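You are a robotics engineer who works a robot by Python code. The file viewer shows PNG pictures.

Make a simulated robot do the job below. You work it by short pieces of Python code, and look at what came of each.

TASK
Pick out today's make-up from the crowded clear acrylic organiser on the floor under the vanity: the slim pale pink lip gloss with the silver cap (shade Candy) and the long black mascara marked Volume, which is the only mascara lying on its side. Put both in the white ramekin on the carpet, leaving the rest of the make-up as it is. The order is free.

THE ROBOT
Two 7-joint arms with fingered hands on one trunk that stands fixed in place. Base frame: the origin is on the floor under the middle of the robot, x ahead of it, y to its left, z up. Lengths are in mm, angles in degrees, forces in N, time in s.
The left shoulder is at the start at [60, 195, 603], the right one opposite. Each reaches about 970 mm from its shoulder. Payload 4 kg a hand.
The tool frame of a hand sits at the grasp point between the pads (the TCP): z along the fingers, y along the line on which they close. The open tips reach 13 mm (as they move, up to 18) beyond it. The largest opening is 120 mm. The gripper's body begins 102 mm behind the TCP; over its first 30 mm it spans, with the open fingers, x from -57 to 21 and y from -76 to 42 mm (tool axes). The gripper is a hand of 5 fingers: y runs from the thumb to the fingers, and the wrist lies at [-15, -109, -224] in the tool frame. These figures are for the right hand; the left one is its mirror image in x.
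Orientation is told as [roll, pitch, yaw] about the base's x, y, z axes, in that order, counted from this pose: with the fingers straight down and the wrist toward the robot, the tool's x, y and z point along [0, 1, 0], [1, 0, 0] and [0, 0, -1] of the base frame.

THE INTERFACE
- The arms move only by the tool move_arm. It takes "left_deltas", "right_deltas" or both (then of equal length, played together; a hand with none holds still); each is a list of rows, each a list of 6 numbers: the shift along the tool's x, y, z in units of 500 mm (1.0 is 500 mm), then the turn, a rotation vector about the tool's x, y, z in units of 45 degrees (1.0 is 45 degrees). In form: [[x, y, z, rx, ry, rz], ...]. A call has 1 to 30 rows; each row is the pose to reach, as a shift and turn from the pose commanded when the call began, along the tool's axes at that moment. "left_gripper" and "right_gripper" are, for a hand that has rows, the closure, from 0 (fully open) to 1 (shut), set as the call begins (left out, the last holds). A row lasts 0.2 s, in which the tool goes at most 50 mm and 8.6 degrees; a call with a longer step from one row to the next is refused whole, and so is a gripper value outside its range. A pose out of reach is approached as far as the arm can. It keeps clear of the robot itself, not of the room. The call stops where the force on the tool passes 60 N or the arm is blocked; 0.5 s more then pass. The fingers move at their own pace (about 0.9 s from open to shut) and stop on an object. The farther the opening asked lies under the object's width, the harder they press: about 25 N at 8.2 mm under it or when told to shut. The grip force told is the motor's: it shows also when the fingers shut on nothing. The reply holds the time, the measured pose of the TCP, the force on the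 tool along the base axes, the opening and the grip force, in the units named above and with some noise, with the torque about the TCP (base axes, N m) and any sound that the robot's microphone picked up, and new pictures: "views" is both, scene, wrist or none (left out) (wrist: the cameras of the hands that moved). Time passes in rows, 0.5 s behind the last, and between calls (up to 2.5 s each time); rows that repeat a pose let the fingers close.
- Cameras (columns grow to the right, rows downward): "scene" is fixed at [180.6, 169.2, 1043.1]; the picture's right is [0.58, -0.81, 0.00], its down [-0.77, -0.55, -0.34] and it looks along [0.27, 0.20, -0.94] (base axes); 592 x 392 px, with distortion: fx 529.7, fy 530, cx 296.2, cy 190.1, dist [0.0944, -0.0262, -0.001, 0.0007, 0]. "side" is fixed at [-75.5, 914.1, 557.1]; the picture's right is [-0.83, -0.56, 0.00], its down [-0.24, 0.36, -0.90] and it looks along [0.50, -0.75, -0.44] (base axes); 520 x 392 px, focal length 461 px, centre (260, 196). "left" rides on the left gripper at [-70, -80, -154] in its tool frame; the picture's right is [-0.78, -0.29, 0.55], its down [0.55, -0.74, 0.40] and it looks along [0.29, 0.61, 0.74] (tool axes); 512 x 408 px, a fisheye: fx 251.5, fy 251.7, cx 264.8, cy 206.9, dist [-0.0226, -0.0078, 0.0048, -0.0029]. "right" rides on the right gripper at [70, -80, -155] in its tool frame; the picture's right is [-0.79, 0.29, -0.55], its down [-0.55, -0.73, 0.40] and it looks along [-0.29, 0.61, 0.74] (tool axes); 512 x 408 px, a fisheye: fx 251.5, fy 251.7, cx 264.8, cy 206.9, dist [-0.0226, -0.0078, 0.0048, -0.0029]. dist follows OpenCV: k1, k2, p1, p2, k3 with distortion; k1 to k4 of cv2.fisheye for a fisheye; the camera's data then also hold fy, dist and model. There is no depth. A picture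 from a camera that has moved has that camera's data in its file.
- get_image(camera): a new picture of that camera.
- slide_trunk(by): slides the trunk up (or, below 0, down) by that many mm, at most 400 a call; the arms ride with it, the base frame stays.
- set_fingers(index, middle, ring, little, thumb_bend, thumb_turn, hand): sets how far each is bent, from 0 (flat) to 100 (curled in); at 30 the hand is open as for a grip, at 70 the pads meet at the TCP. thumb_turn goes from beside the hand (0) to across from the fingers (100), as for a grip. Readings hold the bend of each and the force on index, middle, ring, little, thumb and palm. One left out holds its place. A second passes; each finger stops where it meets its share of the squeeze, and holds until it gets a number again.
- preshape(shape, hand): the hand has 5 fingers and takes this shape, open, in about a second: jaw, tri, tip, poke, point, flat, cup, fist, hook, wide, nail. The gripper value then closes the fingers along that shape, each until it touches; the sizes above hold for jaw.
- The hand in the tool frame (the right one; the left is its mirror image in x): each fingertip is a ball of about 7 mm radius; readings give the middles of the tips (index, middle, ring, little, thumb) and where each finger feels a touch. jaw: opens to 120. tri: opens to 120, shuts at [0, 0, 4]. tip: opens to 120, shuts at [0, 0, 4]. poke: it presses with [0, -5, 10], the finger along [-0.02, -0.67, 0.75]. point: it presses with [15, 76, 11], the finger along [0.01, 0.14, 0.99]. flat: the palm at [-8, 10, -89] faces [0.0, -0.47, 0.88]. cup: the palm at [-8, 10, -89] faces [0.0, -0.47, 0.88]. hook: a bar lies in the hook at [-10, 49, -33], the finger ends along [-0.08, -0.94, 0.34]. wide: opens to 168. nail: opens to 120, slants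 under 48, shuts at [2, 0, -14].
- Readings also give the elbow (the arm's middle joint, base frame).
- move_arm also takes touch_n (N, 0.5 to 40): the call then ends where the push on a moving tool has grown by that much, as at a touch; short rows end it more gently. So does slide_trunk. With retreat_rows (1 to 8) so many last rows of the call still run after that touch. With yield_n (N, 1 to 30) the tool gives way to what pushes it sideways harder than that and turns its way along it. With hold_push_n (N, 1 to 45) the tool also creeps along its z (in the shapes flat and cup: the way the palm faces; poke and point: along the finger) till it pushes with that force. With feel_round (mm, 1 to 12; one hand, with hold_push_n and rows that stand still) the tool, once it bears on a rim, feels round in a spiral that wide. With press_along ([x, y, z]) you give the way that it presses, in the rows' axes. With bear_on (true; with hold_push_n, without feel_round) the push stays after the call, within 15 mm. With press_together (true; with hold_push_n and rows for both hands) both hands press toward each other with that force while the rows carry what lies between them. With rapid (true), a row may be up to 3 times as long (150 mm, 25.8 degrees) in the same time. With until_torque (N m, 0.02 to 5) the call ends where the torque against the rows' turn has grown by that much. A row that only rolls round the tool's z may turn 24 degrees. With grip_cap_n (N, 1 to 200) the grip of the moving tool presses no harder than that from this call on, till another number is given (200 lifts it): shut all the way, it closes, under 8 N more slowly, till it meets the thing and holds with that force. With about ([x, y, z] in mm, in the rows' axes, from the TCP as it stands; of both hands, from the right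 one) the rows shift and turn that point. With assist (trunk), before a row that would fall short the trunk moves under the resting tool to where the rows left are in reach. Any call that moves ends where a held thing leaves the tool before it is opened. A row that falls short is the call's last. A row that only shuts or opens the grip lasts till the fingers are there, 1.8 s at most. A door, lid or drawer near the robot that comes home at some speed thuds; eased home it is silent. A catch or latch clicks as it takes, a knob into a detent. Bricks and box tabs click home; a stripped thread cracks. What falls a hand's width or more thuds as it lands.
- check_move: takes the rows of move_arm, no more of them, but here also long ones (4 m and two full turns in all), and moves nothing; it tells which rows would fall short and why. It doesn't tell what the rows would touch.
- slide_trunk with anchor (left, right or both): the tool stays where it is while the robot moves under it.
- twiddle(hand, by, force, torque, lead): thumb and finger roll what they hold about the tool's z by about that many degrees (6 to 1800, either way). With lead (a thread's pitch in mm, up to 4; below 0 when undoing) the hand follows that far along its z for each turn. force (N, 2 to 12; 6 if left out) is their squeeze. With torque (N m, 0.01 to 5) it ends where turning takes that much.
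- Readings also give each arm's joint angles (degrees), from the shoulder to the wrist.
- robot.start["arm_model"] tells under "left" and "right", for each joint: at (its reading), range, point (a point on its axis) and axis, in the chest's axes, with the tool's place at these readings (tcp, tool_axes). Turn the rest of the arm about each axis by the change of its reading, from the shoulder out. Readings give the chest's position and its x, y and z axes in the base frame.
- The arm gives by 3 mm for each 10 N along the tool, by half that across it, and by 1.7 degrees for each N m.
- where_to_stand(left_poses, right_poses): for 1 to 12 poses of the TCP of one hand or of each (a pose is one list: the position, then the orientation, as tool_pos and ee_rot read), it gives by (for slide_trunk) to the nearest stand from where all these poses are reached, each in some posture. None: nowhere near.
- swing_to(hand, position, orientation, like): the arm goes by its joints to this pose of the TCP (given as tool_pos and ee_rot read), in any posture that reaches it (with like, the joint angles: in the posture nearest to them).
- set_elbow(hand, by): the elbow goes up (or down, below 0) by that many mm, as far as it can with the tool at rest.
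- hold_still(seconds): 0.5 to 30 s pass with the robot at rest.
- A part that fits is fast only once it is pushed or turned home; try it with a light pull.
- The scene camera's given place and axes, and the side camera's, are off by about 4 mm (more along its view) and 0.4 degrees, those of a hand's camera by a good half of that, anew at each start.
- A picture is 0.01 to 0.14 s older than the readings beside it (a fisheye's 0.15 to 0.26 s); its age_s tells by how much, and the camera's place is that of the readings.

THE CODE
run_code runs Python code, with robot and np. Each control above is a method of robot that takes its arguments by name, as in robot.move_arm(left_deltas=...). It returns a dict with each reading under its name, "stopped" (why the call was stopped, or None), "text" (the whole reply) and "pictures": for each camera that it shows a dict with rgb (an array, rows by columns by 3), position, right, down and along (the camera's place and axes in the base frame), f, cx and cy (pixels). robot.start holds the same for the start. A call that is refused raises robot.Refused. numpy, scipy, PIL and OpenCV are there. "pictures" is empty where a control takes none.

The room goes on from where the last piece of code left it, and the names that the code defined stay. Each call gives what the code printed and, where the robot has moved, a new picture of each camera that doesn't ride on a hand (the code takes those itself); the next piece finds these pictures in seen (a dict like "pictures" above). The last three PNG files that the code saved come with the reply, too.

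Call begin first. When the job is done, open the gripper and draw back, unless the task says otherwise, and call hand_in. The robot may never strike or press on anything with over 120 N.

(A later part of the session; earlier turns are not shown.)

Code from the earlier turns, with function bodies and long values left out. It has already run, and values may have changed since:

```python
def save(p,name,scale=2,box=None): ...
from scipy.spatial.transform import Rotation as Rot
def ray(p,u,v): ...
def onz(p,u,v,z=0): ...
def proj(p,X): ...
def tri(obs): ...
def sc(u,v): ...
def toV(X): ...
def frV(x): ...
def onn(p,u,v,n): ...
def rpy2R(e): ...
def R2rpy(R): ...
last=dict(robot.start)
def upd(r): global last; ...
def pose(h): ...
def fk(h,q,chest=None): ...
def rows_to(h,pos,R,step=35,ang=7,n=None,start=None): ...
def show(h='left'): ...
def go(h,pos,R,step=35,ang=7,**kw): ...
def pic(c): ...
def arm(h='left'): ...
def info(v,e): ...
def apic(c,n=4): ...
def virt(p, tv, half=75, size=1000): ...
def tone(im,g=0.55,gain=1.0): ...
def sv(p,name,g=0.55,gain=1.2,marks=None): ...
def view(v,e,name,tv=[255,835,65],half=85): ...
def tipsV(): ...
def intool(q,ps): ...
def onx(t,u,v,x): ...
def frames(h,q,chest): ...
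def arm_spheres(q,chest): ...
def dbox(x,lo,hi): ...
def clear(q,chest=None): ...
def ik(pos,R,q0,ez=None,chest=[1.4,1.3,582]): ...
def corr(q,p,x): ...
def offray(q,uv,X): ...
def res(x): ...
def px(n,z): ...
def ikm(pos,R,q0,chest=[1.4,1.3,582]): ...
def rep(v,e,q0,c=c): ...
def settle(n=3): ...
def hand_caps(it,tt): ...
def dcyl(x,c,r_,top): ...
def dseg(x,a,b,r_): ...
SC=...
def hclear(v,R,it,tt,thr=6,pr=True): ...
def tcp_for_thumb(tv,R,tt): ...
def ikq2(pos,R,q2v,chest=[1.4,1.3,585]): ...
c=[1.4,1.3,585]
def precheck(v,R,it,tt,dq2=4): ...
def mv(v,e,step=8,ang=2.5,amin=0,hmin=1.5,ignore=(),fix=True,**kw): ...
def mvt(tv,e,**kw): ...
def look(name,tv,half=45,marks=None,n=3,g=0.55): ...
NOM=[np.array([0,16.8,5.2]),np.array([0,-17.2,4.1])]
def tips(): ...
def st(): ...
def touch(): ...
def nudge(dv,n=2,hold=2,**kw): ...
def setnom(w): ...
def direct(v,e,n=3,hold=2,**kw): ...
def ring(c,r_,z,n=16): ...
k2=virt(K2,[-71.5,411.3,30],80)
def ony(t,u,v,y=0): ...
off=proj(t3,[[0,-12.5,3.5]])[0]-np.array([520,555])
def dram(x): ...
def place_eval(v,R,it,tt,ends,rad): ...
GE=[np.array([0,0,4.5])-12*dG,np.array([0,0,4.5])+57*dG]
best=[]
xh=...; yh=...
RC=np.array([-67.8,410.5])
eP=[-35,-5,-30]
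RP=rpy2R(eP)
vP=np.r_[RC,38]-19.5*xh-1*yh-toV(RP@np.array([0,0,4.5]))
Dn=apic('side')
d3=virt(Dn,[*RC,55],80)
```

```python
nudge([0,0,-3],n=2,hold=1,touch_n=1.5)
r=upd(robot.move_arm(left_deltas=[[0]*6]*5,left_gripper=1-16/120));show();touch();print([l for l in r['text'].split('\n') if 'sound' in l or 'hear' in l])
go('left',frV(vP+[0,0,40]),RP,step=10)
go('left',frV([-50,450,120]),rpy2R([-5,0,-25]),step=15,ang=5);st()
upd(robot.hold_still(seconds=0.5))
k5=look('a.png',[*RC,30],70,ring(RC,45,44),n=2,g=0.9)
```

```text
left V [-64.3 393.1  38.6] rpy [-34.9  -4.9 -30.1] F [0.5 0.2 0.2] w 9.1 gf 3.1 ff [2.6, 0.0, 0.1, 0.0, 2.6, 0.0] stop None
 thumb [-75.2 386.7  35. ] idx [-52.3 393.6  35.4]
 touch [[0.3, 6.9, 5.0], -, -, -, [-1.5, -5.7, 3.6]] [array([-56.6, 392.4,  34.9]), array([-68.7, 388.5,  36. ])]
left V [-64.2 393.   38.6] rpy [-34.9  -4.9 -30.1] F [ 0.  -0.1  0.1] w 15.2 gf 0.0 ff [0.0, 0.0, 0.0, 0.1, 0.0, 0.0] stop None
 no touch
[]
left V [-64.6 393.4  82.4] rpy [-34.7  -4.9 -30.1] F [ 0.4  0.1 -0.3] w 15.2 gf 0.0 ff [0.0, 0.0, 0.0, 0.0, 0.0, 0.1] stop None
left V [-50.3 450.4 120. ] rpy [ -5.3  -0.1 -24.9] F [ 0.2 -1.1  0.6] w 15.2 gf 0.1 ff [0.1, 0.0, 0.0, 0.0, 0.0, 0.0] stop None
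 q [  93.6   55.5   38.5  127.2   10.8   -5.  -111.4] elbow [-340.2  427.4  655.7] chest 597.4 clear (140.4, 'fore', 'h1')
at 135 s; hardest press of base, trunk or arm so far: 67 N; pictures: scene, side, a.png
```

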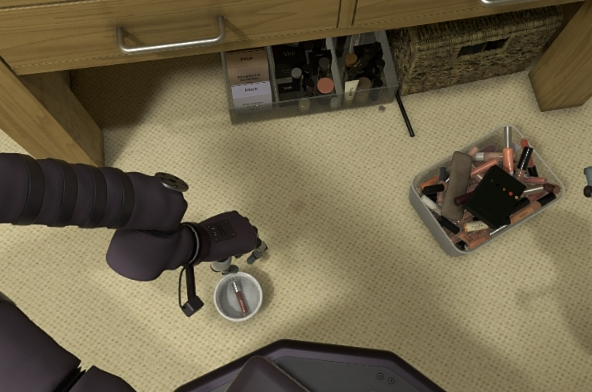

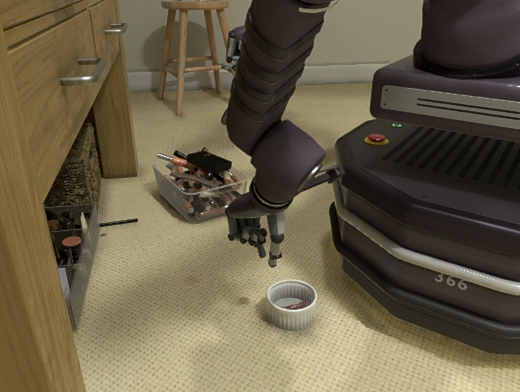

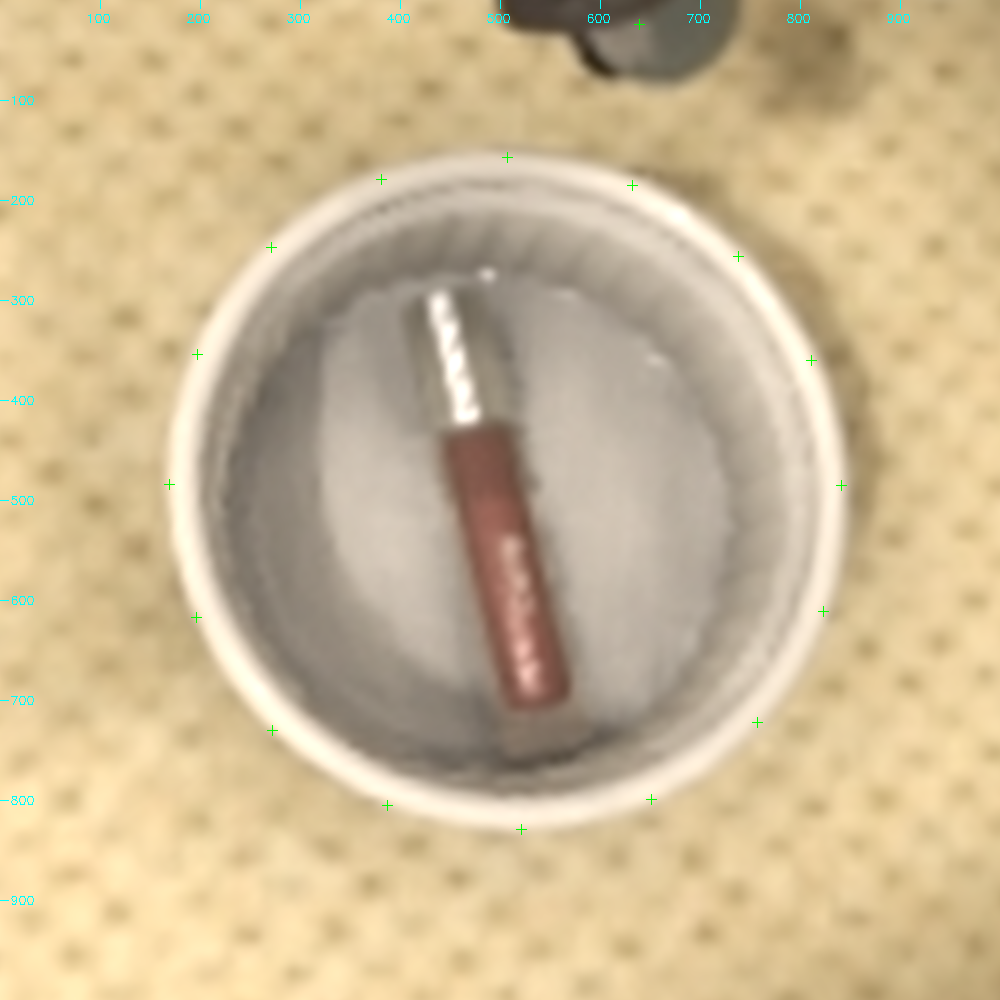

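```python
_hc=hand_caps
def hand_caps(it,tt):
    d=_hc(it,tt);it=np.array(it);tt=np.array(tt)
    d['thumb']+= [(tt+[sx,-2,7.5],tt+[sx,-13,-7],1.0) for sx in (-5,5)]
    d['idx']+= [(it+[sx,2.5,6.5],it+[sx,14,-4],1.0) for sx in (-4.5,4.5)]
    return d
M0,M1=np.array([219.7,819,69.5]),np.array([294,889,68.5])
SC.pop('gloss')
SC.update({'wall':lambda x:dbox(x,[-45,781,0],[313.5,784.5,72]),'tube':lambda x:dbox(x,[201,791,0],[231,797,95]),
 'dark':lambda x:dcyl(x,(289.8,845),9.5,64.3),'orange':lambda x:dcyl(x,(228.8,858),11.5,76.5),
 'box':lambda x:dbox(x,[242,866,0],[306,897,60]),'sbox':lambda x:dbox(x,[225,820,0],[272,842.5,60.5]),'jar':lambda x:dcyl(x,(248,801),16,65)})
mu_=(M1-M0)/np.linalg.norm(M1-M0);MC=(M0+M1)/2
setnom(22);res_=[]
for roll in (-26,-30,-34):
 for tilt in (3,6):
  for yaw in (78,82,86):
   R=rpy2R([roll,-tilt,yaw]);bb=[]
   for s_ in (2,4,6,8,10):
    v=MC+s_*mu_+[0,0,1.2]-toV(R@np.array([0,-0.2,4.6]))
    h=hclear(v,R,*tips(),8);bb.append((min(x for k,x in h.items() if k.split('-')[1] in('dark','orange','tube')),s_,v,h))
   b=max(bb,key=lambda x:x[0])
   cl=[];
   for q2v in (104,112):
       q,er=ikq2(frV(b[2]),R,q2v);cl.append((clear(q,c)[0],round(er,1),round(q[3])))
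   print(roll,tilt,yaw,b[1],b[2],b[3],cl)
```

```text
-26 3 78 2 [256.6 854.3  74.3] {'idx-orange': 3.8, 'idx-box': 1.9, 'idx-masc': 2.2, 'thumb-dark': 4.0, 'thumb-sbox': -0.8, 'thumb-masc': 1.7} [(-12.4, np.float64(0.0), 38), (-0.9, np.float64(0.0), 42)]
-26 3 82 2 [256.7 854.1  74.3] {'idx-orange': 2.1, 'idx-box': 1.9, 'idx-masc': 2.4, 'thumb-dark': 3.0, 'thumb-sbox': -0.8, 'thumb-masc': 1.9} [(-12.9, np.float64(0.0), 36), (-1.7, np.float64(0.0), 40)]
-26 3 86 4 [258.3 855.4  74.3] {'idx-orange': 2.3, 'idx-box': 1.9, 'idx-masc': 2.6, 'thumb-dark': 0.9, 'thumb-sbox': -0.8, 'thumb-masc': 2.0, 'lit-tube': 7.4} [(-14.1, np.float64(0.0), 30), (-3.0, np.float64(0.0), 36)]
-26 6 78 2 [256.7 854.1  74.3] {'idx-orange': 3.8, 'idx-box': 3.1, 'idx-masc': 2.3, 'thumb-dark': 4.0, 'thumb-sbox': -1.0, 'thumb-masc': 1.6} [(-6.5, np.float64(0.0), 40), (4.7, np.float64(0.0), 43)]
-26 6 82 2 [256.8 854.   74.3] {'idx-orange': 2.2, 'idx-box': 3.1, 'idx-masc': 2.5, 'thumb-dark': 3.1, 'thumb-sbox': -1.0, 'thumb-masc': 1.8, 'lit-tube': 7.4} [(-6.8, np.float64(0.0), 36), (4.2, np.float64(0.0), 41)]
-26 6 86 4 [258.4 855.2  74.3] {'idx-orange': 2.5, 'idx-box': 3.0, 'idx-masc': 2.6, 'thumb-dark': 1.0, 'thumb-sbox': -1.0, 'thumb-masc': 1.9, 'lit-tube': 6.0} [(-8.0, np.float64(0.0), 30), (2.9, np.float64(0.0), 36)]
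-30 3 78 2 [256.4 854.1  74.2] {'idx-orange': 3.4, 'idx-box': 1.9, 'idx-masc': 2.2, 'thumb-dark': 3.9, 'thumb-sbox': -0.9, 'thumb-masc': 1.7} [(-4.1, np.float64(0.0), 43), (7.4, np.float64(0.0), 46)]
-30 3 82 2 [256.5 854.   74.2] {'idx-orange': 1.7, 'idx-box': 1.9, 'idx-masc': 2.4, 'thumb-dark': 2.9, 'thumb-sbox': -0.9, 'thumb-masc': 1.9, 'lit-tube': 5.8} [(-4.2, np.float64(0.0), 41), (7.1, np.float64(0.0), 44)]
-30 3 86 4 [258.  855.2  74.1] {'idx-orange': 1.8, 'idx-box': 1.9, 'idx-masc': 2.5, 'thumb-dark': 1.0, 'thumb-sbox': -0.8, 'thumb-masc': 2.0, 'lit-tube': 4.0} [(-5.0, np.float64(0.0), 37), (6.1, np.float64(0.0), 41)]
-30 6 78 2 [256.5 853.9  74.2] {'idx-orange': 3.5, 'idx-box': 3.0, 'idx-masc': 2.3, 'thumb-dark': 3.8, 'thumb-sbox': -1.0, 'thumb-masc': 1.6, 'lit-tube': 7.7} [(2.2, np.float64(0.0), 44), (13.2, np.float64(0.0), 47)]
-30 6 82 2 [256.6 853.8  74.2] {'idx-orange': 1.9, 'idx-box': 3.0, 'idx-masc': 2.5, 'thumb-dark': 2.8, 'thumb-sbox': -1.0, 'thumb-masc': 1.8, 'lit-tube': 4.5} [(2.4, np.float64(0.0), 41), (13.1, np.float64(0.0), 45)]
-30 6 86 4 [258.2 855.1  74.1] {'idx-orange': 2.0, 'idx-box': 3.0, 'idx-masc': 2.6, 'thumb-dark': 0.8, 'thumb-sbox': -1.0, 'thumb-masc': 1.9, 'lit-tube': 2.8} [(1.6, np.float64(0.0), 36), (12.2, np.float64(0.0), 41)]
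-34 3 78 2 [256.1 854.   74. ] {'idx-orange': 3.0, 'idx-box': 1.9, 'idx-masc': 2.2, 'thumb-dark': 3.8, 'thumb-sbox': -0.9, 'thumb-masc': 1.7, 'lit-tube': 7.6} [(4.8, np.float64(0.0), 47), (16.3, np.float64(0.0), 49)]
-34 3 82 4 [257.7 855.2  74. ] {'idx-orange': 3.2, 'idx-box': 1.9, 'idx-masc': 2.4, 'thumb-dark': 1.7, 'thumb-sbox': -0.9, 'thumb-masc': 1.9, 'lit-tube': 5.4} [(4.6, np.float64(0.0), 44), (15.7, np.float64(0.0), 47)]
-34 3 86 4 [257.8 855.1  74. ] {'idx-orange': 1.4, 'idx-box': 1.9, 'idx-masc': 2.5, 'thumb-dark': 1.3, 'thumb-sbox': -0.4, 'thumb-masc': 2.0, 'lit-tube': 2.0} [(4.9, np.float64(0.0), 41), (15.7, np.float64(0.0), 45)]
-34 6 78 2 [256.3 853.8  74. ] {'idx-orange': 3.1, 'idx-box': 3.0, 'idx-masc': 2.3, 'thumb-dark': 3.6, 'thumb-sbox': -1.0, 'thumb-masc': 1.6, 'ring-masc': 7.8, 'lit-tube': 6.5} [(11.5, np.float64(0.0), 47), (22.3, np.float64(0.0), 50)]
-34 6 82 2 [256.4 853.7  74. ] {'idx-orange': 1.4, 'idx-box': 3.0, 'idx-masc': 2.5, 'thumb-dark': 2.7, 'thumb-sbox': -1.0, 'thumb-masc': 1.8, 'ring-masc': 7.8, 'lit-tube': 3.0} [(12.2, np.float64(0.0), 45), (22.3, np.float64(0.0), 48)]
-34 6 86 4 [258.  854.9  74. ] {'idx-orange': 1.6, 'idx-box': 3.0, 'idx-masc': 2.6, 'thumb-dark': 0.8, 'thumb-sbox': -0.7, 'thumb-masc': 1.9, 'lit-tube': 1.1} [(11.7, np.float64(0.0), 41), (21.7, np.float64(0.0), 45)]
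at 135 s; hardest press of base, trunk or arm so far: 67 N; pictures: none, as the robot has not moved
```

```python
go('left',frV([80,550,160]),rpy2R([-10,-5,10]),step=25,ang=5,left_gripper=1-22/120);st()
go('left',frV([200,660,150]),rpy2R([-22,-15,48]),step=25,ang=5);st()
upd(robot.set_elbow(hand='left',by=-90));st()
mv([250,760,130],[-31,-17,72],step=15,ang=4,fix=False)
print(last['left_fingertips'])
m0=look('a.png',[258,850,68],70,[M0,M1])
```

```text
left V [ 79.  551.9 158.6] rpy [-10.1  -4.7  10.5] F [ 0.1 -0.8  0. ] w 19.1 gf 0.0 ff [0.0, 0.0, 0.0, 0.1, 0.0, 0.0] stop None
 q [ 89.2  68.8  56.2 123.1  24.8 -34.3 -95.5] elbow [-318.6  453.2  584.6] chest 601.0 clear (102.1, 'disc', 'h1')
left V [202.4 659.2 150.4] rpy [-22.1 -15.1  47.5] F [ 0.  -0.4  0.4] w 19.1 gf 0.0 ff [0.0, 0.1, 0.0, 0.0, 0.0, 0.1] stop None
 q [ 80.1  99.7  69.1 109.3   2.  -65.  -76.2] elbow [-231.8  450.3  421.1] chest 601.0 clear (112.5, 'fore', 'h1')
 q [ 88.8 117.3  79.8 110.1  -2.2 -62.5 -97.5] elbow [-230.   374.8  336.2] chest 600.9 clear (127.1, 'fore', 'vanity')
pre {} arm 74.8
left V [247.7 761.3 130. ] rpy [-31.2 -17.1  72.2] F [0.5 0.2 0.4] w 19.1 gf 0.1 ff [0.1, 0.0, 0.0, 0.0, 0.1, 0.0] stop None
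 q [ 61.7 105.6  72.9  83.3  -5.1 -72.5 -55.2] elbow [-122.3  475.8  408.3] chest 600.9 clear (74.8, 'disc', 'vanity')
 thumb [257.2 747.4 121.3] idx [241.5 779.2 131.1]
[[0.4, 16.7, 4.9], [7.4, -8.2, -55.6], [24.4, -9.6, -66.6], [36.9, -10.8, -73.1], [0.3, -19.0, 3.8]]
at 143 s; hardest press of base, trunk or arm so far: 67 N; pictures: scene, side, a.png
```

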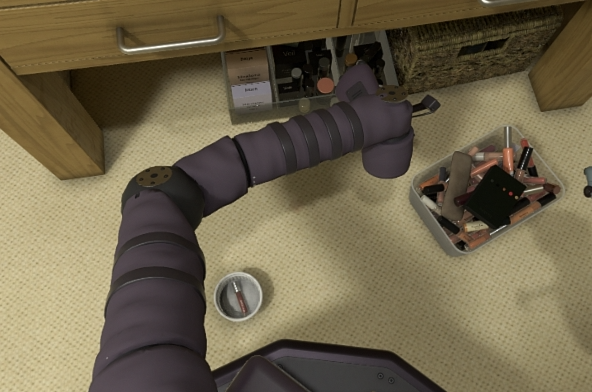

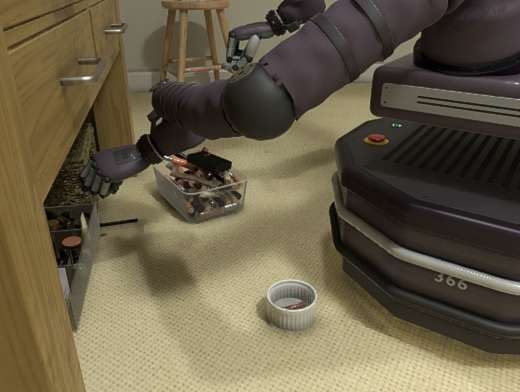

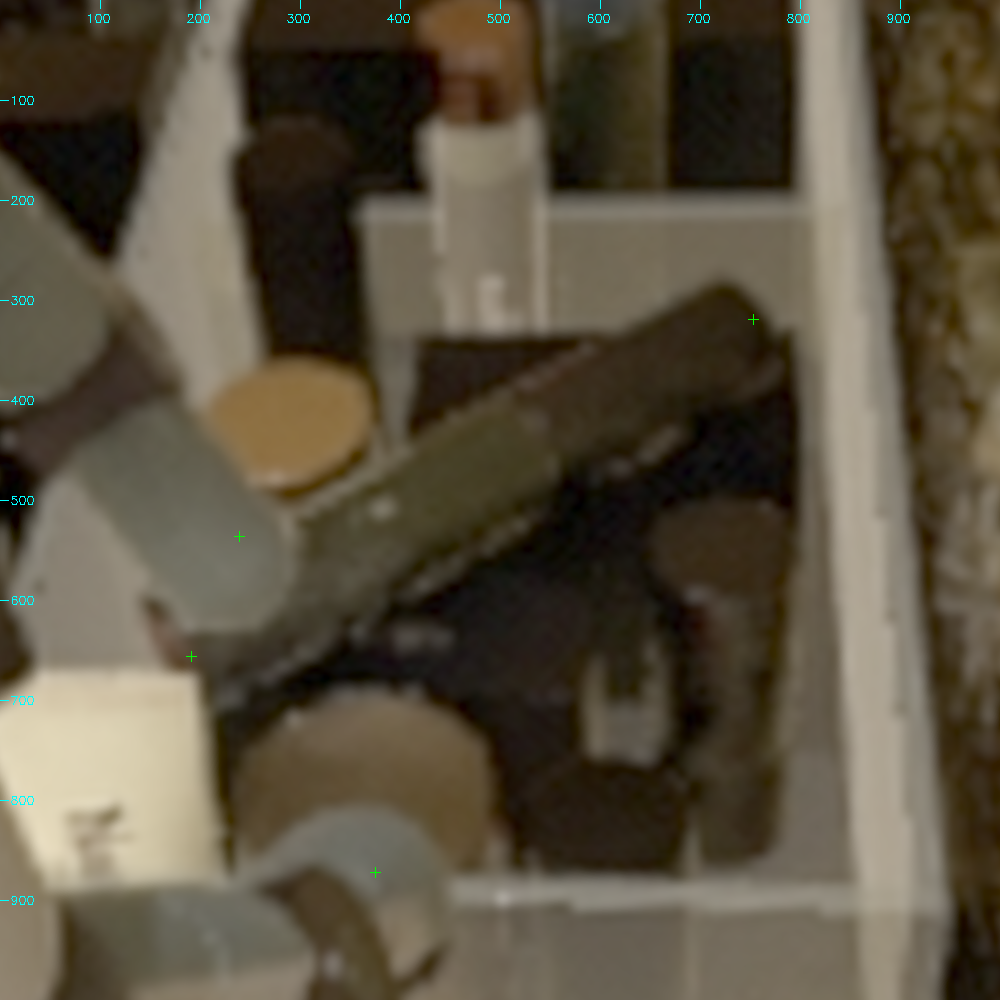

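```python
upd(robot.move_arm(left_deltas=[[0]*6]*4,left_gripper=1-23/120));print(last['left_fingertips'],last['left_grip_width'])
dn=last['trunk travel left (down, up)'][0];print(dn)
upd(robot.slide_trunk(by=dn+2,anchor='left'));show();st()
setnom(23)
eM=[-31,-5,82];RM=rpy2R(eM);vM=MC+3*mu_+[0,0,1.2]-toV(RM@np.array([0,-0.2,4.6]));print(vM)
upd(robot.set_elbow(hand='left',by=-40))
mv([254,815,115],[-31,-17,80],step=12,ang=3,fix=False)
mv(vM+[0,0,26],[-31,-15,82],step=8,ang=3)
upd(robot.hold_still(seconds=0.5))
m1=look('a.png',[258,850,68],55,[M0,M1,MC+3*mu_,[228.8,858,76.5],[289.8,845,64.3],[272,842.5,60.5],[242,897,60]],n=4,g=0.45)
```

```text
[[0.1, 17.7, 4.8], [7.4, -8.2, -55.6], [24.4, -9.6, -66.6], [36.9, -10.8, -73.1], [0.3, -19.0, 3.8]] 20.8
-24.0
left V [248.9 760.7 131.9] rpy [-31.  -17.   72.2] F [-0.7 -0.9 -0.2] w 20.8 gf 0.1 ff [0.0, 0.0, 0.1, 0.1, 0.1, 0.1] stop None
 q [ 62.1 103.9  73.7  86.   -3.4 -74.2 -56.5] elbow [-125.7  481.4  395.3] chest 580.2 clear (75.1, 'fore', 'vanity')
[257.2 854.5  74.1]
pre {} arm 34.5
left V [254.  815.4 116.7] rpy [-31.1 -16.8  79.9] F [-0.1 -0.6 -0.6] w 20.8 gf 0.1 ff [0.0, 0.1, 0.1, 0.0, 0.0, 0.1] stop None
 q [ 53.7 106.6  79.1  68.7  -4.  -72.1 -55.2] elbow [-72.8 478.1 391.8] chest 578.2 clear (34.1, 'disc', 'vanity')
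 thumb [265.6 802.4 107.9] idx [245.2 832.7 117.8]
pre {} arm 12.1
left V [257.6 854.3 100.3] rpy [-31.1 -15.2  82.2] F [-0.4  0.5 -0.5] w 20.8 gf 0.1 ff [0.0, 0.0, 0.1, 0.2, 0.0, 0.0] stop None
 q [ 45.9 106.1  79.9  51.5  -0.2 -63.8 -53.5] elbow [-31.3 482.3 408.2] chest 581.1 clear (15.8, 'fore', 'vanity')
 thumb [269.8 841.5  92. ] idx [248.1 871.2 100.9]
at 150 s; hardest press of base, trunk or arm so far: 67 N; pictures: scene, side, a.png
```

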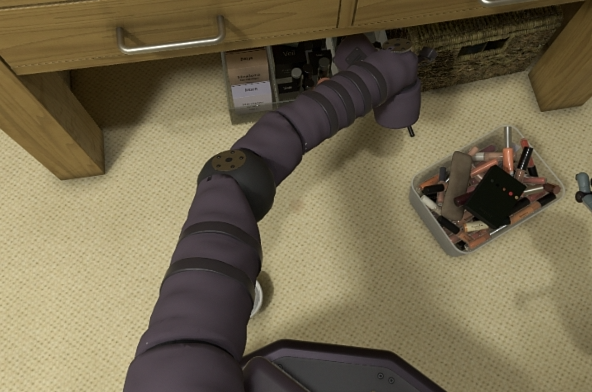

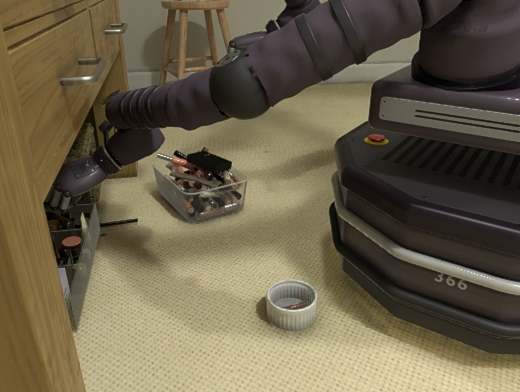

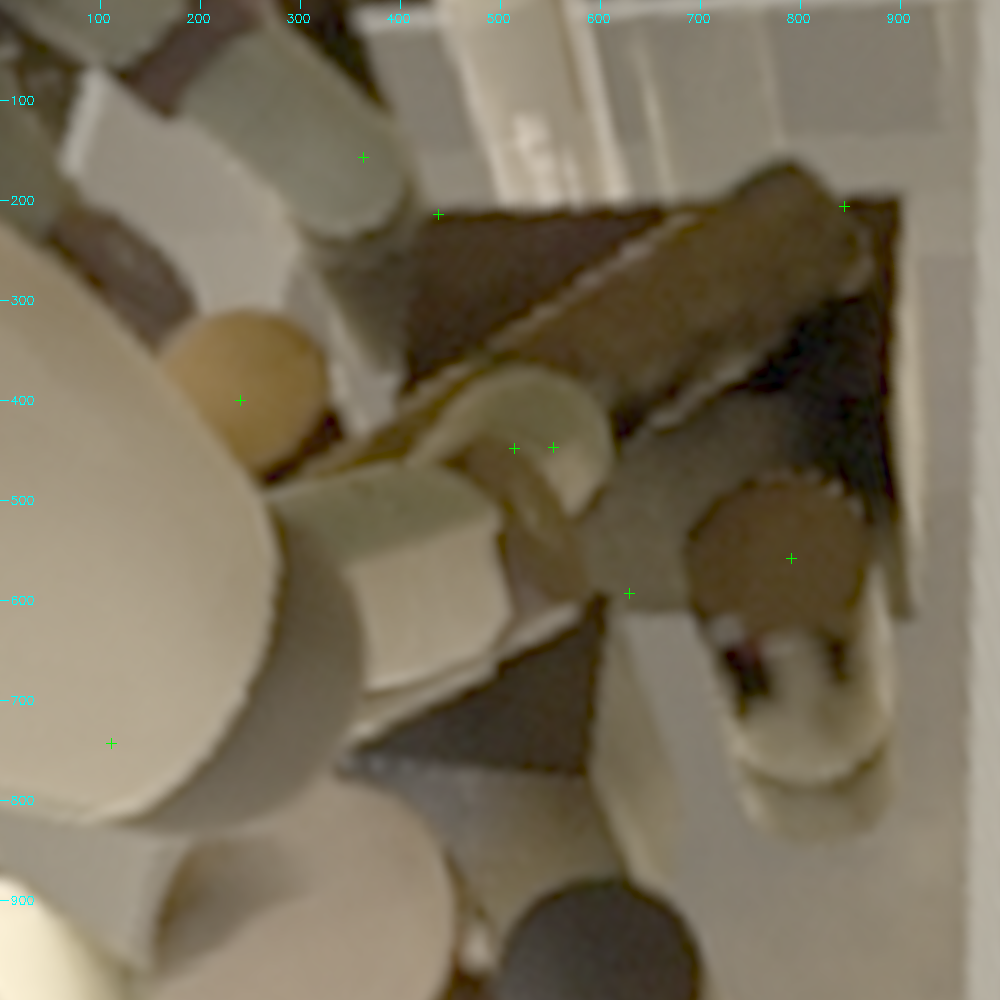

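```python
NOM[:]=[np.array([0.2,17.7,5.0]),np.array([0.3,-19,3.9])]
vM=MC+3*mu_+[0,0,1.2]-toV(RM@np.array([0.25,-0.5,4.5]))
MK=[M0,M1,[228.8,858,76.5],[289.8,845,64.3],[272,842.5,60.5],[242,897,60]]
upd(robot.set_elbow(hand='left',by=-35))
mv(vM+[0,0,13],[-31,-9,82],step=4,ang=1.5,hmin=0.8,amin=-2);touch()
m2=look('a.png',[258,850,68],55,MK,n=3,g=0.45)
```

```text
pre {'thumb-masc': 5.0} arm 9.0
left V [257.3 855.7  89. ] rpy [-31.1  -8.8  82. ] F [-0.4 -0.2 -0.4] w 20.8 gf 0.0 ff [0.0, 0.0, 0.1, 0.1, 0.0, 0.0] stop None
 q [ 47.  107.7  85.7  49.3   2.9 -59.1 -58.1] elbow [-33.2 479.2 401.8] chest 580.2 clear (7.4, 'fore', 'vanity')
 thumb [269.7 842.2  82.6] idx [248.3 871.6  87.4]
 no touch
at 153 s; hardest press of base, trunk or arm so far: 67 N; pictures: scene, side, a.png
```

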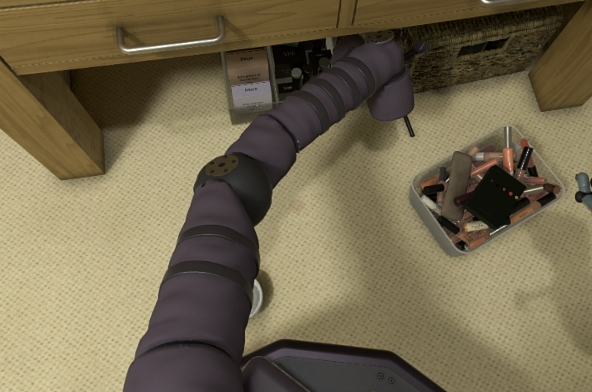

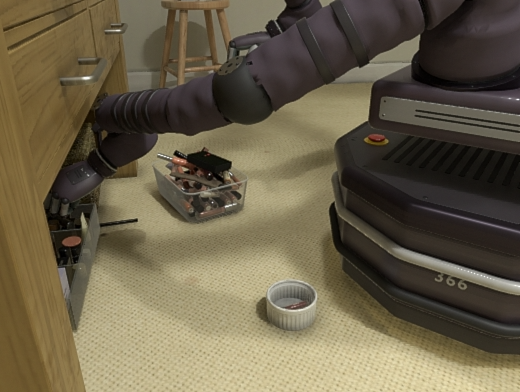

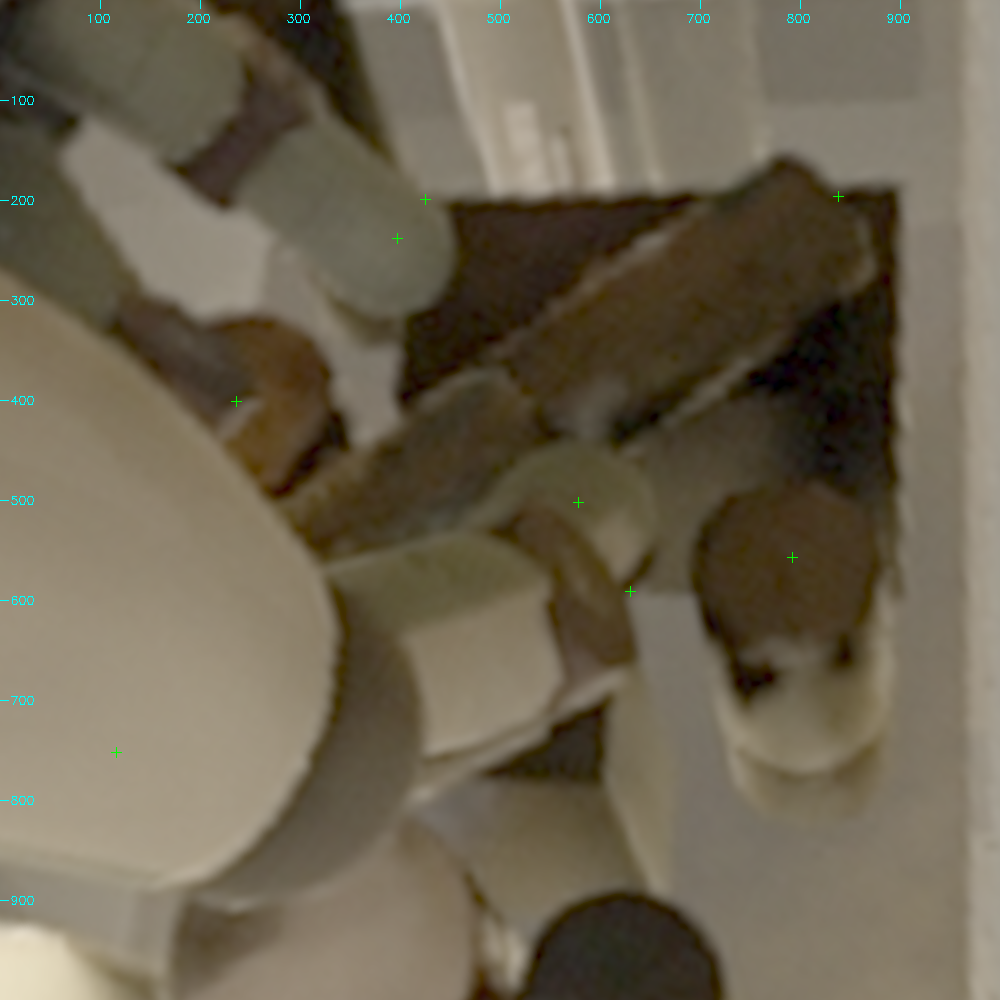

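```python
upd(robot.set_elbow(hand='left',by=-30))
direct(vM+[0.3,0,5],[-31,-5.5,82],n=5,hold=1,touch_n=2.0)
m3=look('a.png',[258,850,68],55,MK,n=3,g=0.45)
Rn=apic('right',3);r2=virt(Rn,[215,780,200],190);sv(r2,'b.png',0.7,1.2)
```

```text
pre arm 8.3 {'idx-orange': 4.1}
left V [258.4 854.9  78.6] rpy [-30.9  -5.9  82. ] F [ 0.4  0.3 -0.3] w 20.8 gf 0.0 ff [0.1, 0.0, 0.0, 0.1, 0.0, 0.1] stop None
 q [ 47.5 109.9  91.2  47.7   2.5 -56.9 -62.1] elbow [-32.3 475.  393.6] chest 578.7 clear (11.3, 'fore', 'vanity')
 thumb [270.9 841.1  73.3] idx [249.4 870.7  76.3] bend [62.0, 93.0, 95.0, 96.0, 63.0, 100.0]
 no touch
at 156 s; hardest press of base, trunk or arm so far: 67 N; pictures: scene, side, a.png, b.png
```

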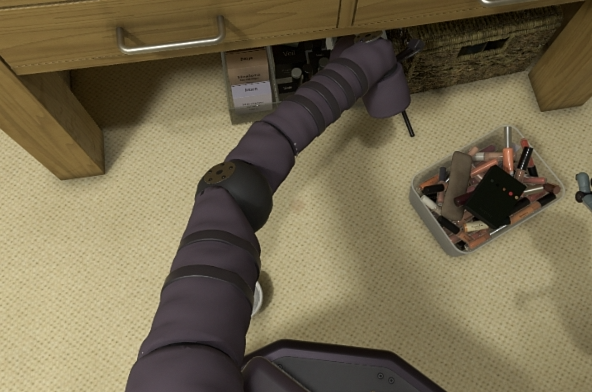

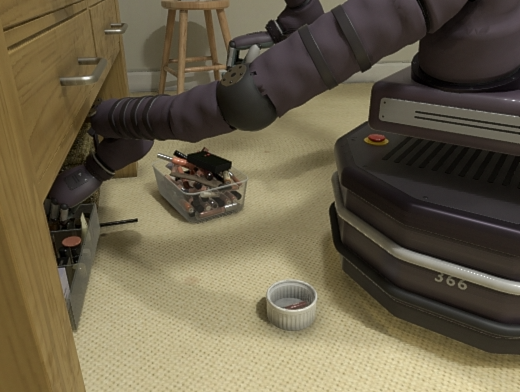

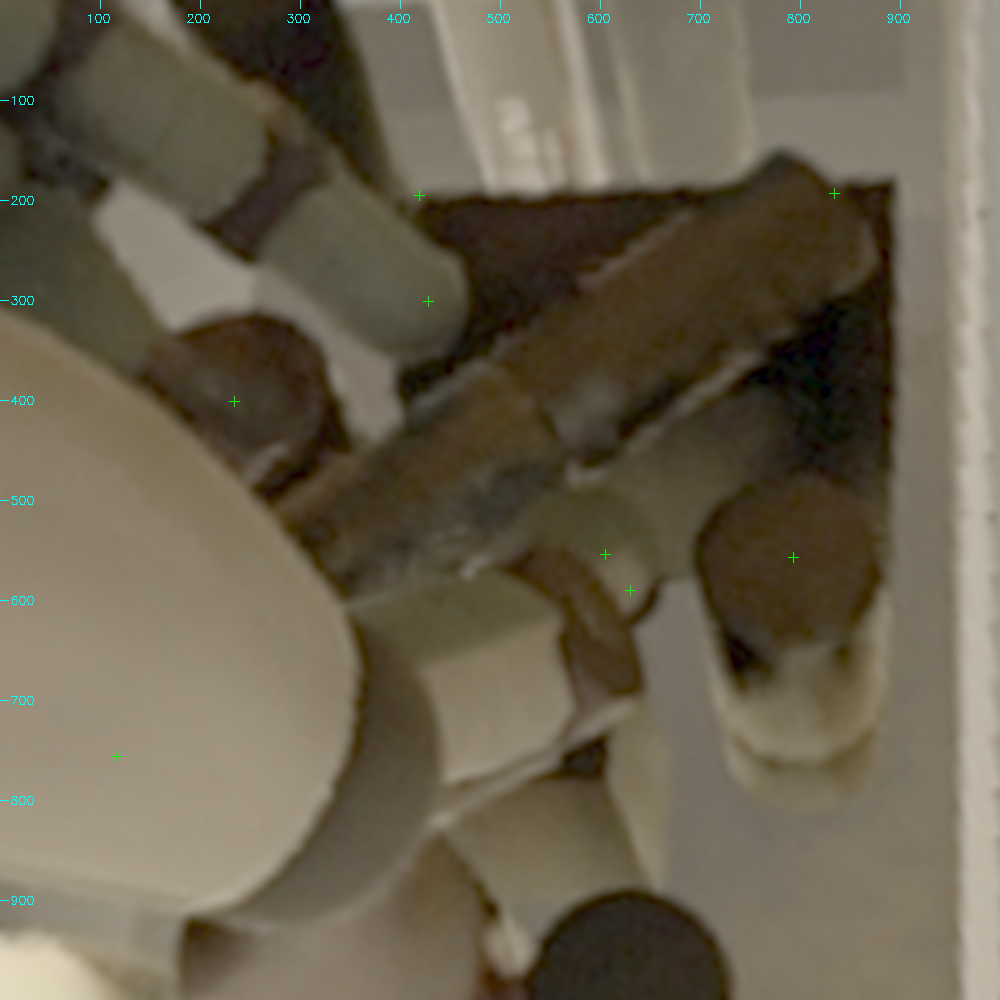

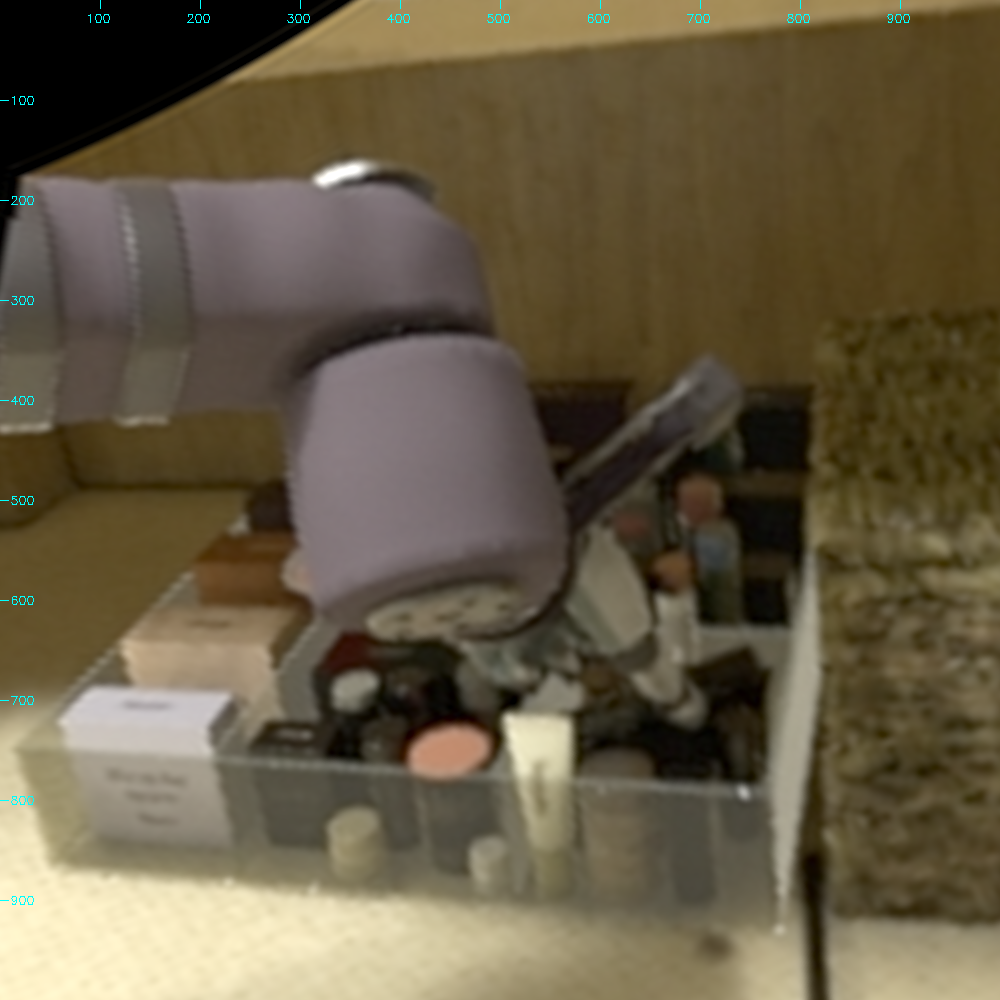

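```python
direct(vM+[0.3,0.7,-1.3],[-31,-4,82],n=5,hold=1,touch_n=1.5)
m4=look('a.png',[258,850,68],55,MK,n=3,g=0.45)
```

```text
pre arm 7.0 {'idx-orange': 3.1}
left V [256.6 855.8  74.2] rpy [-30.9  -4.   81.9] F [0.3 0.1 1.7] w 21.6 gf 0.2 ff [0.0, 0.1, 0.0, 0.0, 1.1, 0.0] stop stopped in row 6 (left hand): the force on the tool changed by as much as was asked; the commanded pose now lies on the row's line, as far along as the tool got
 q [ 46.2 106.8  84.9  44.9   9.7 -54.6 -59.4] elbow [-27.5 482.5 406. ] chest 579.2 clear (6.2, 'fore', 'vanity')
 thumb [269.2 841.9  69.5] idx [247.7 871.6  71.3] bend [62.0, 93.0, 95.0, 96.0, 62.0, 100.0]
 touch [-, -, -, -, [4.7, -21.1, 12.4]] [array([270.6, 841.1,  59.7])]
at 157 s; hardest press of base, trunk or arm so far: 67 N; pictures: scene, side, a.png
```

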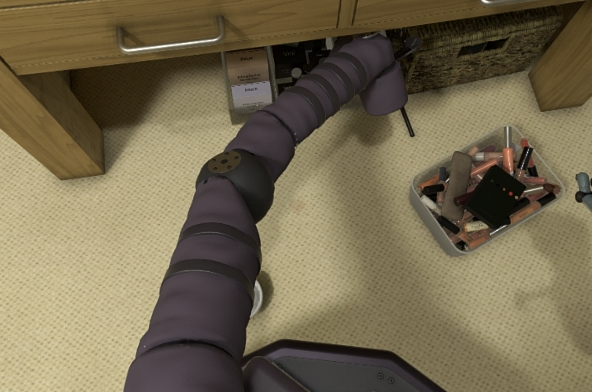

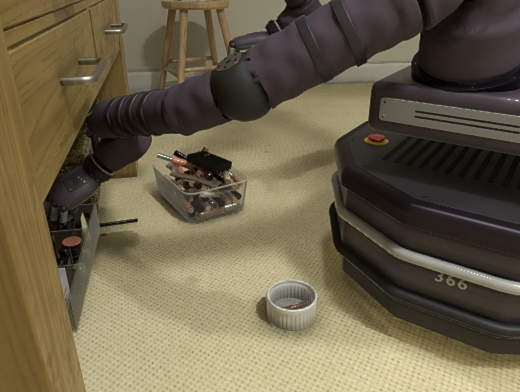

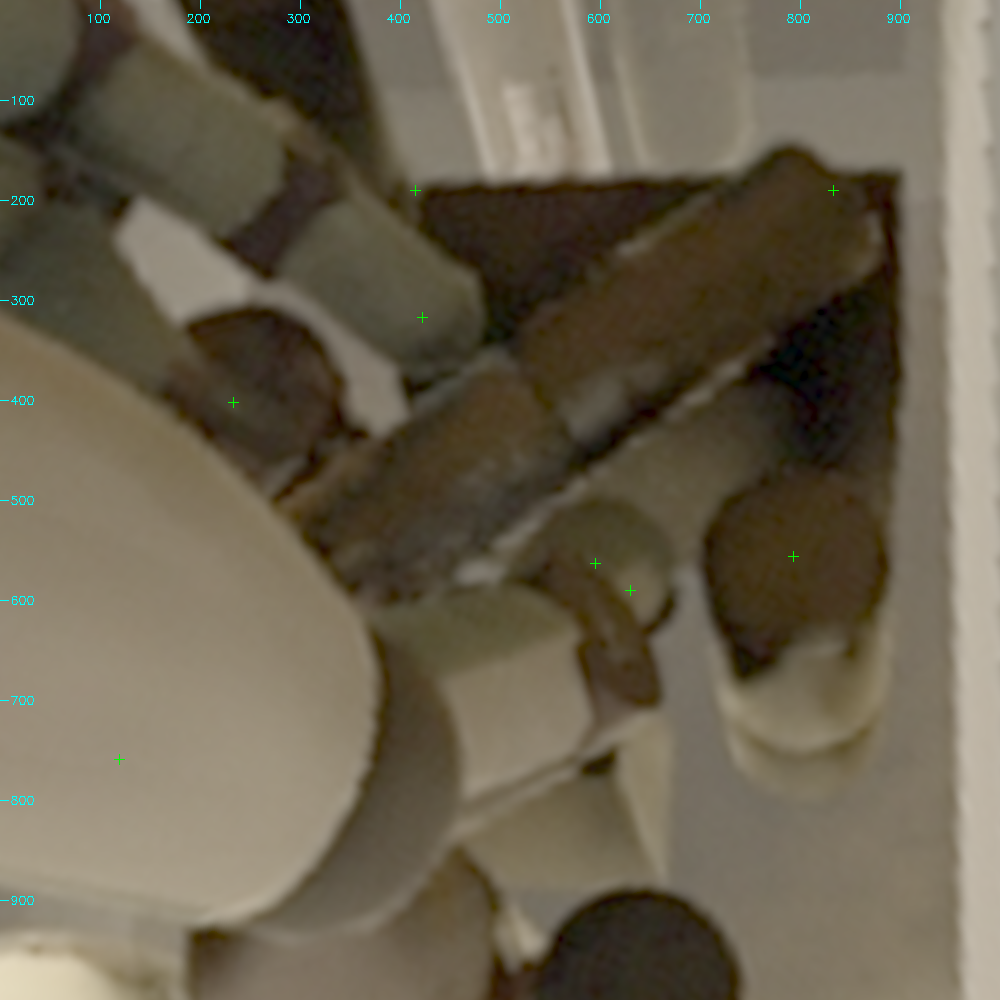

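```python
upd(robot.set_elbow(hand='left',by=-35))
p,R=pose('left');v=toV(p)
uM=np.array([-mu_[1],mu_[0],0])
direct(v+1.2*uM+0.7*mu_+[0,0,-0.6],[-31,-1.5,82.5],n=2,hold=1)
upd(robot.move_arm(left_deltas=[[0]*6]*7,left_gripper=1.0,grip_cap_n=8));show();touch();st();print(last['left_fingertips'])
m5=look('a.png',[258,850,68],55,MK,n=3,g=0.45)
```

```text
pre arm 4.5 {'idx-orange': 3.0}
left V [255.7 858.7  74.2] rpy [-31.   -1.8  82.7] F [ 0.1 -0.3 -0.9] w 22.3 gf 0.1 ff [0.0, 0.1, 0.0, 0.0, 0.4, 0.0] stop None
 q [ 47.9 112.8 100.2  46.4   1.6 -55.2 -67.9] elbow [-34.2 464.9 381.3] chest 579.0 clear (10.1, 'fore', 'vanity')
 thumb [268.9 844.3  69.5] idx [246.7 874.3  70.6] bend [62.0, 93.0, 95.0, 96.0, 62.0, 100.0]
 touch [-, -, -, -, [5.5, -20.8, 12.3]] [array([269.4, 843.6,  60.2])]
left V [255.9 858.8  74.1] rpy [-31.   -1.9  82.7] F [-0.1 -0.1  0.7] w 12.7 gf 8.1 ff [6.6, 0.0, 0.0, 0.0, 6.6, 0.0] stop None
 touch [[-0.2, 7.8, 4.8], -, -, -, [-0.7, -9.8, 4.1]] [array([253.1, 866.7,  70.3]), array([264. , 852.8,  70.6])]
 q [ 47.8 112.8 100.2  46.3   1.5 -55.2 -67.9] elbow [-33.1 467.8 379.1] chest 579.0 clear (10.2, 'fore', 'vanity')
[[0.5, 13.6, 4.9], [8.0, -5.8, -69.8], [23.2, -5.9, -77.9], [38.7, -7.3, -84.0], [0.1, -14.9, 3.6]]
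at 162 s; hardest press of base, trunk or arm so far: 67 N; pictures: scene, side, a.png
```

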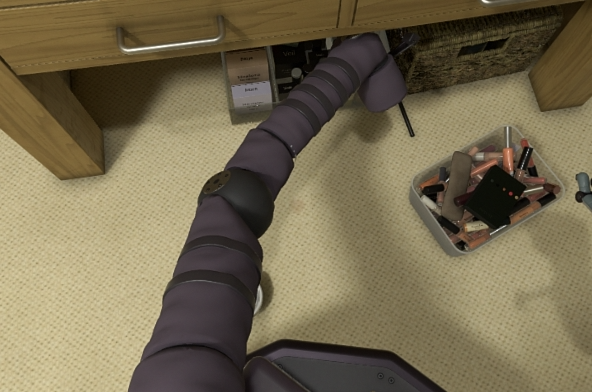

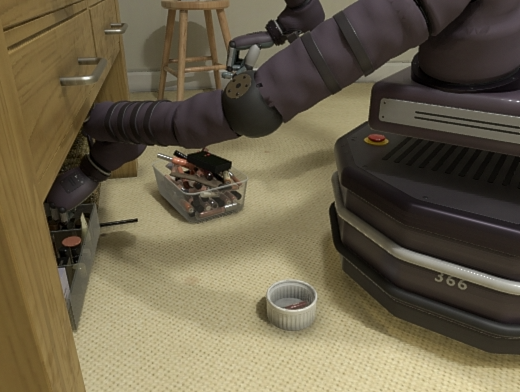

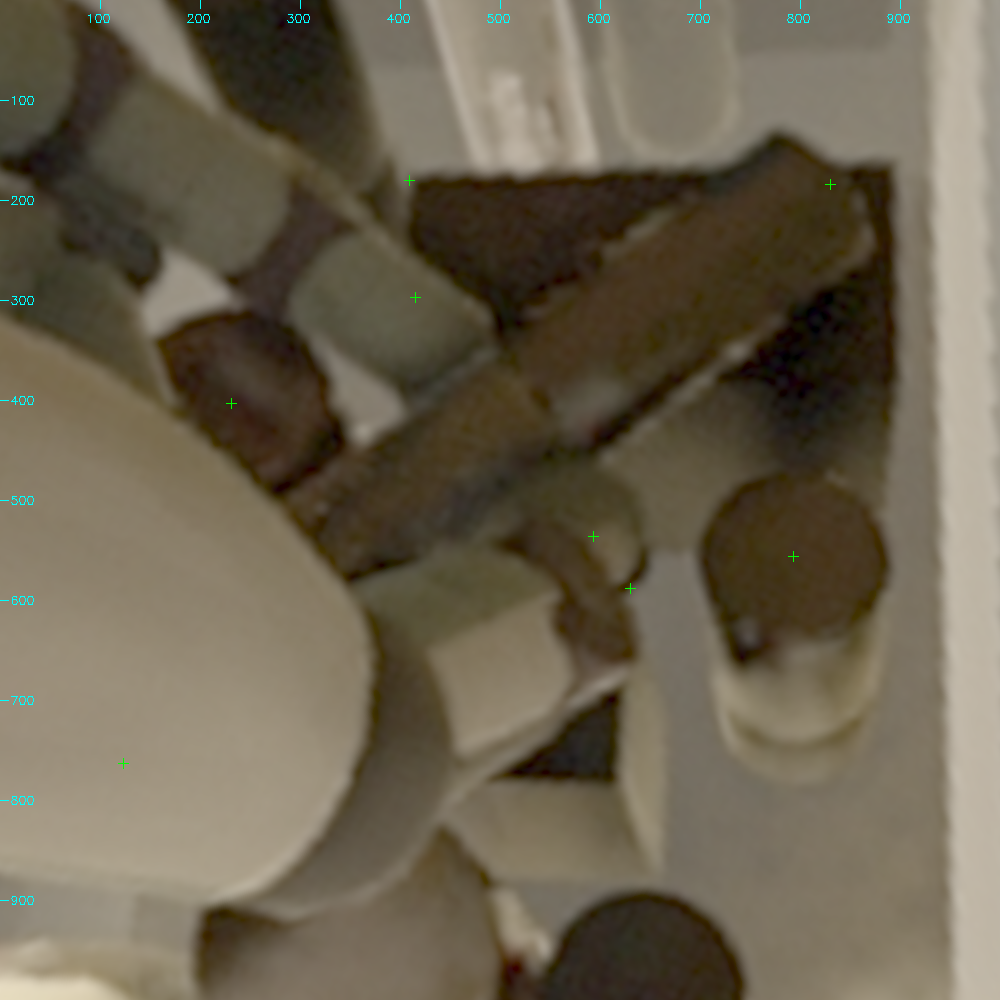

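```python
setnom(14)
p,R=pose('left');v0=toV(p)
direct(v0-1.0*uM+[0,0,5],[-31,-3.5,82.7],n=3,hold=1)
direct(v0-3*uM+[0,0,14],[-31,-9,82.7],n=5,hold=1)
m6=look('a.png',[258,850,78],60,n=3,g=0.45)
Rn=apic('right',3);r2=virt(Rn,[250,840,90],80);sv(r2,'b.png',0.55,1.2)
```

```text
pre arm 3.7 {'idx-orange': 3.8}
left V [256.1 856.   78.4] rpy [-31.   -3.2  82.7] F [-0.5  0.  -0.5] w 12.7 gf 8.3 ff [6.6, 0.0, 0.0, 0.0, 6.6, 0.0] stop None
 q [ 47.8 110.1  93.3  47.2   4.6 -56.3 -63.8] elbow [-38.7 473.6 394.8] chest 578.7 clear (6.3, 'fore', 'vanity')
 thumb [266.5 845.5  74.4] idx [249.3 868.2  74.7] bend [66.0, 100.0, 100.0, 100.0, 65.0, 100.0]
 touch [[-0.4, 8.0, 5.2], -, -, -, [0.1, -9.4, 3.5]] [array([253.5, 864.4,  74.6]), array([263.1, 849.8,  74.8])]
pre arm 2.9 {'idx-orange': 4.1}
left V [258.9 856.2  88.1] rpy [-31.2  -9.   82.6] F [ 0.5  0.6 -0.7] w 12.7 gf 8.4 ff [6.6, 0.1, 0.0, 0.0, 6.6, 0.0] stop None
 q [ 45.6 106.3  82.7  47.7   5.2 -59.1 -55.9] elbow [-24.3 482.6 411.2] chest 579.1 clear (7.3, 'fore', 'vanity')
 thumb [269.  846.   82.7] idx [251.9 868.7  85.8] bend [66.0, 100.0, 100.0, 100.0, 65.0, 100.0]
 touch [[-0.3, 7.1, 4.7], -, -, -, [0.6, -10.4, 3.8]] [array([256.4, 863.9,  85.4]), array([266. , 849.4,  83. ])]
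at 164 s; hardest press of base, trunk or arm so far: 67 N; pictures: scene, side, a.png, b.png
```

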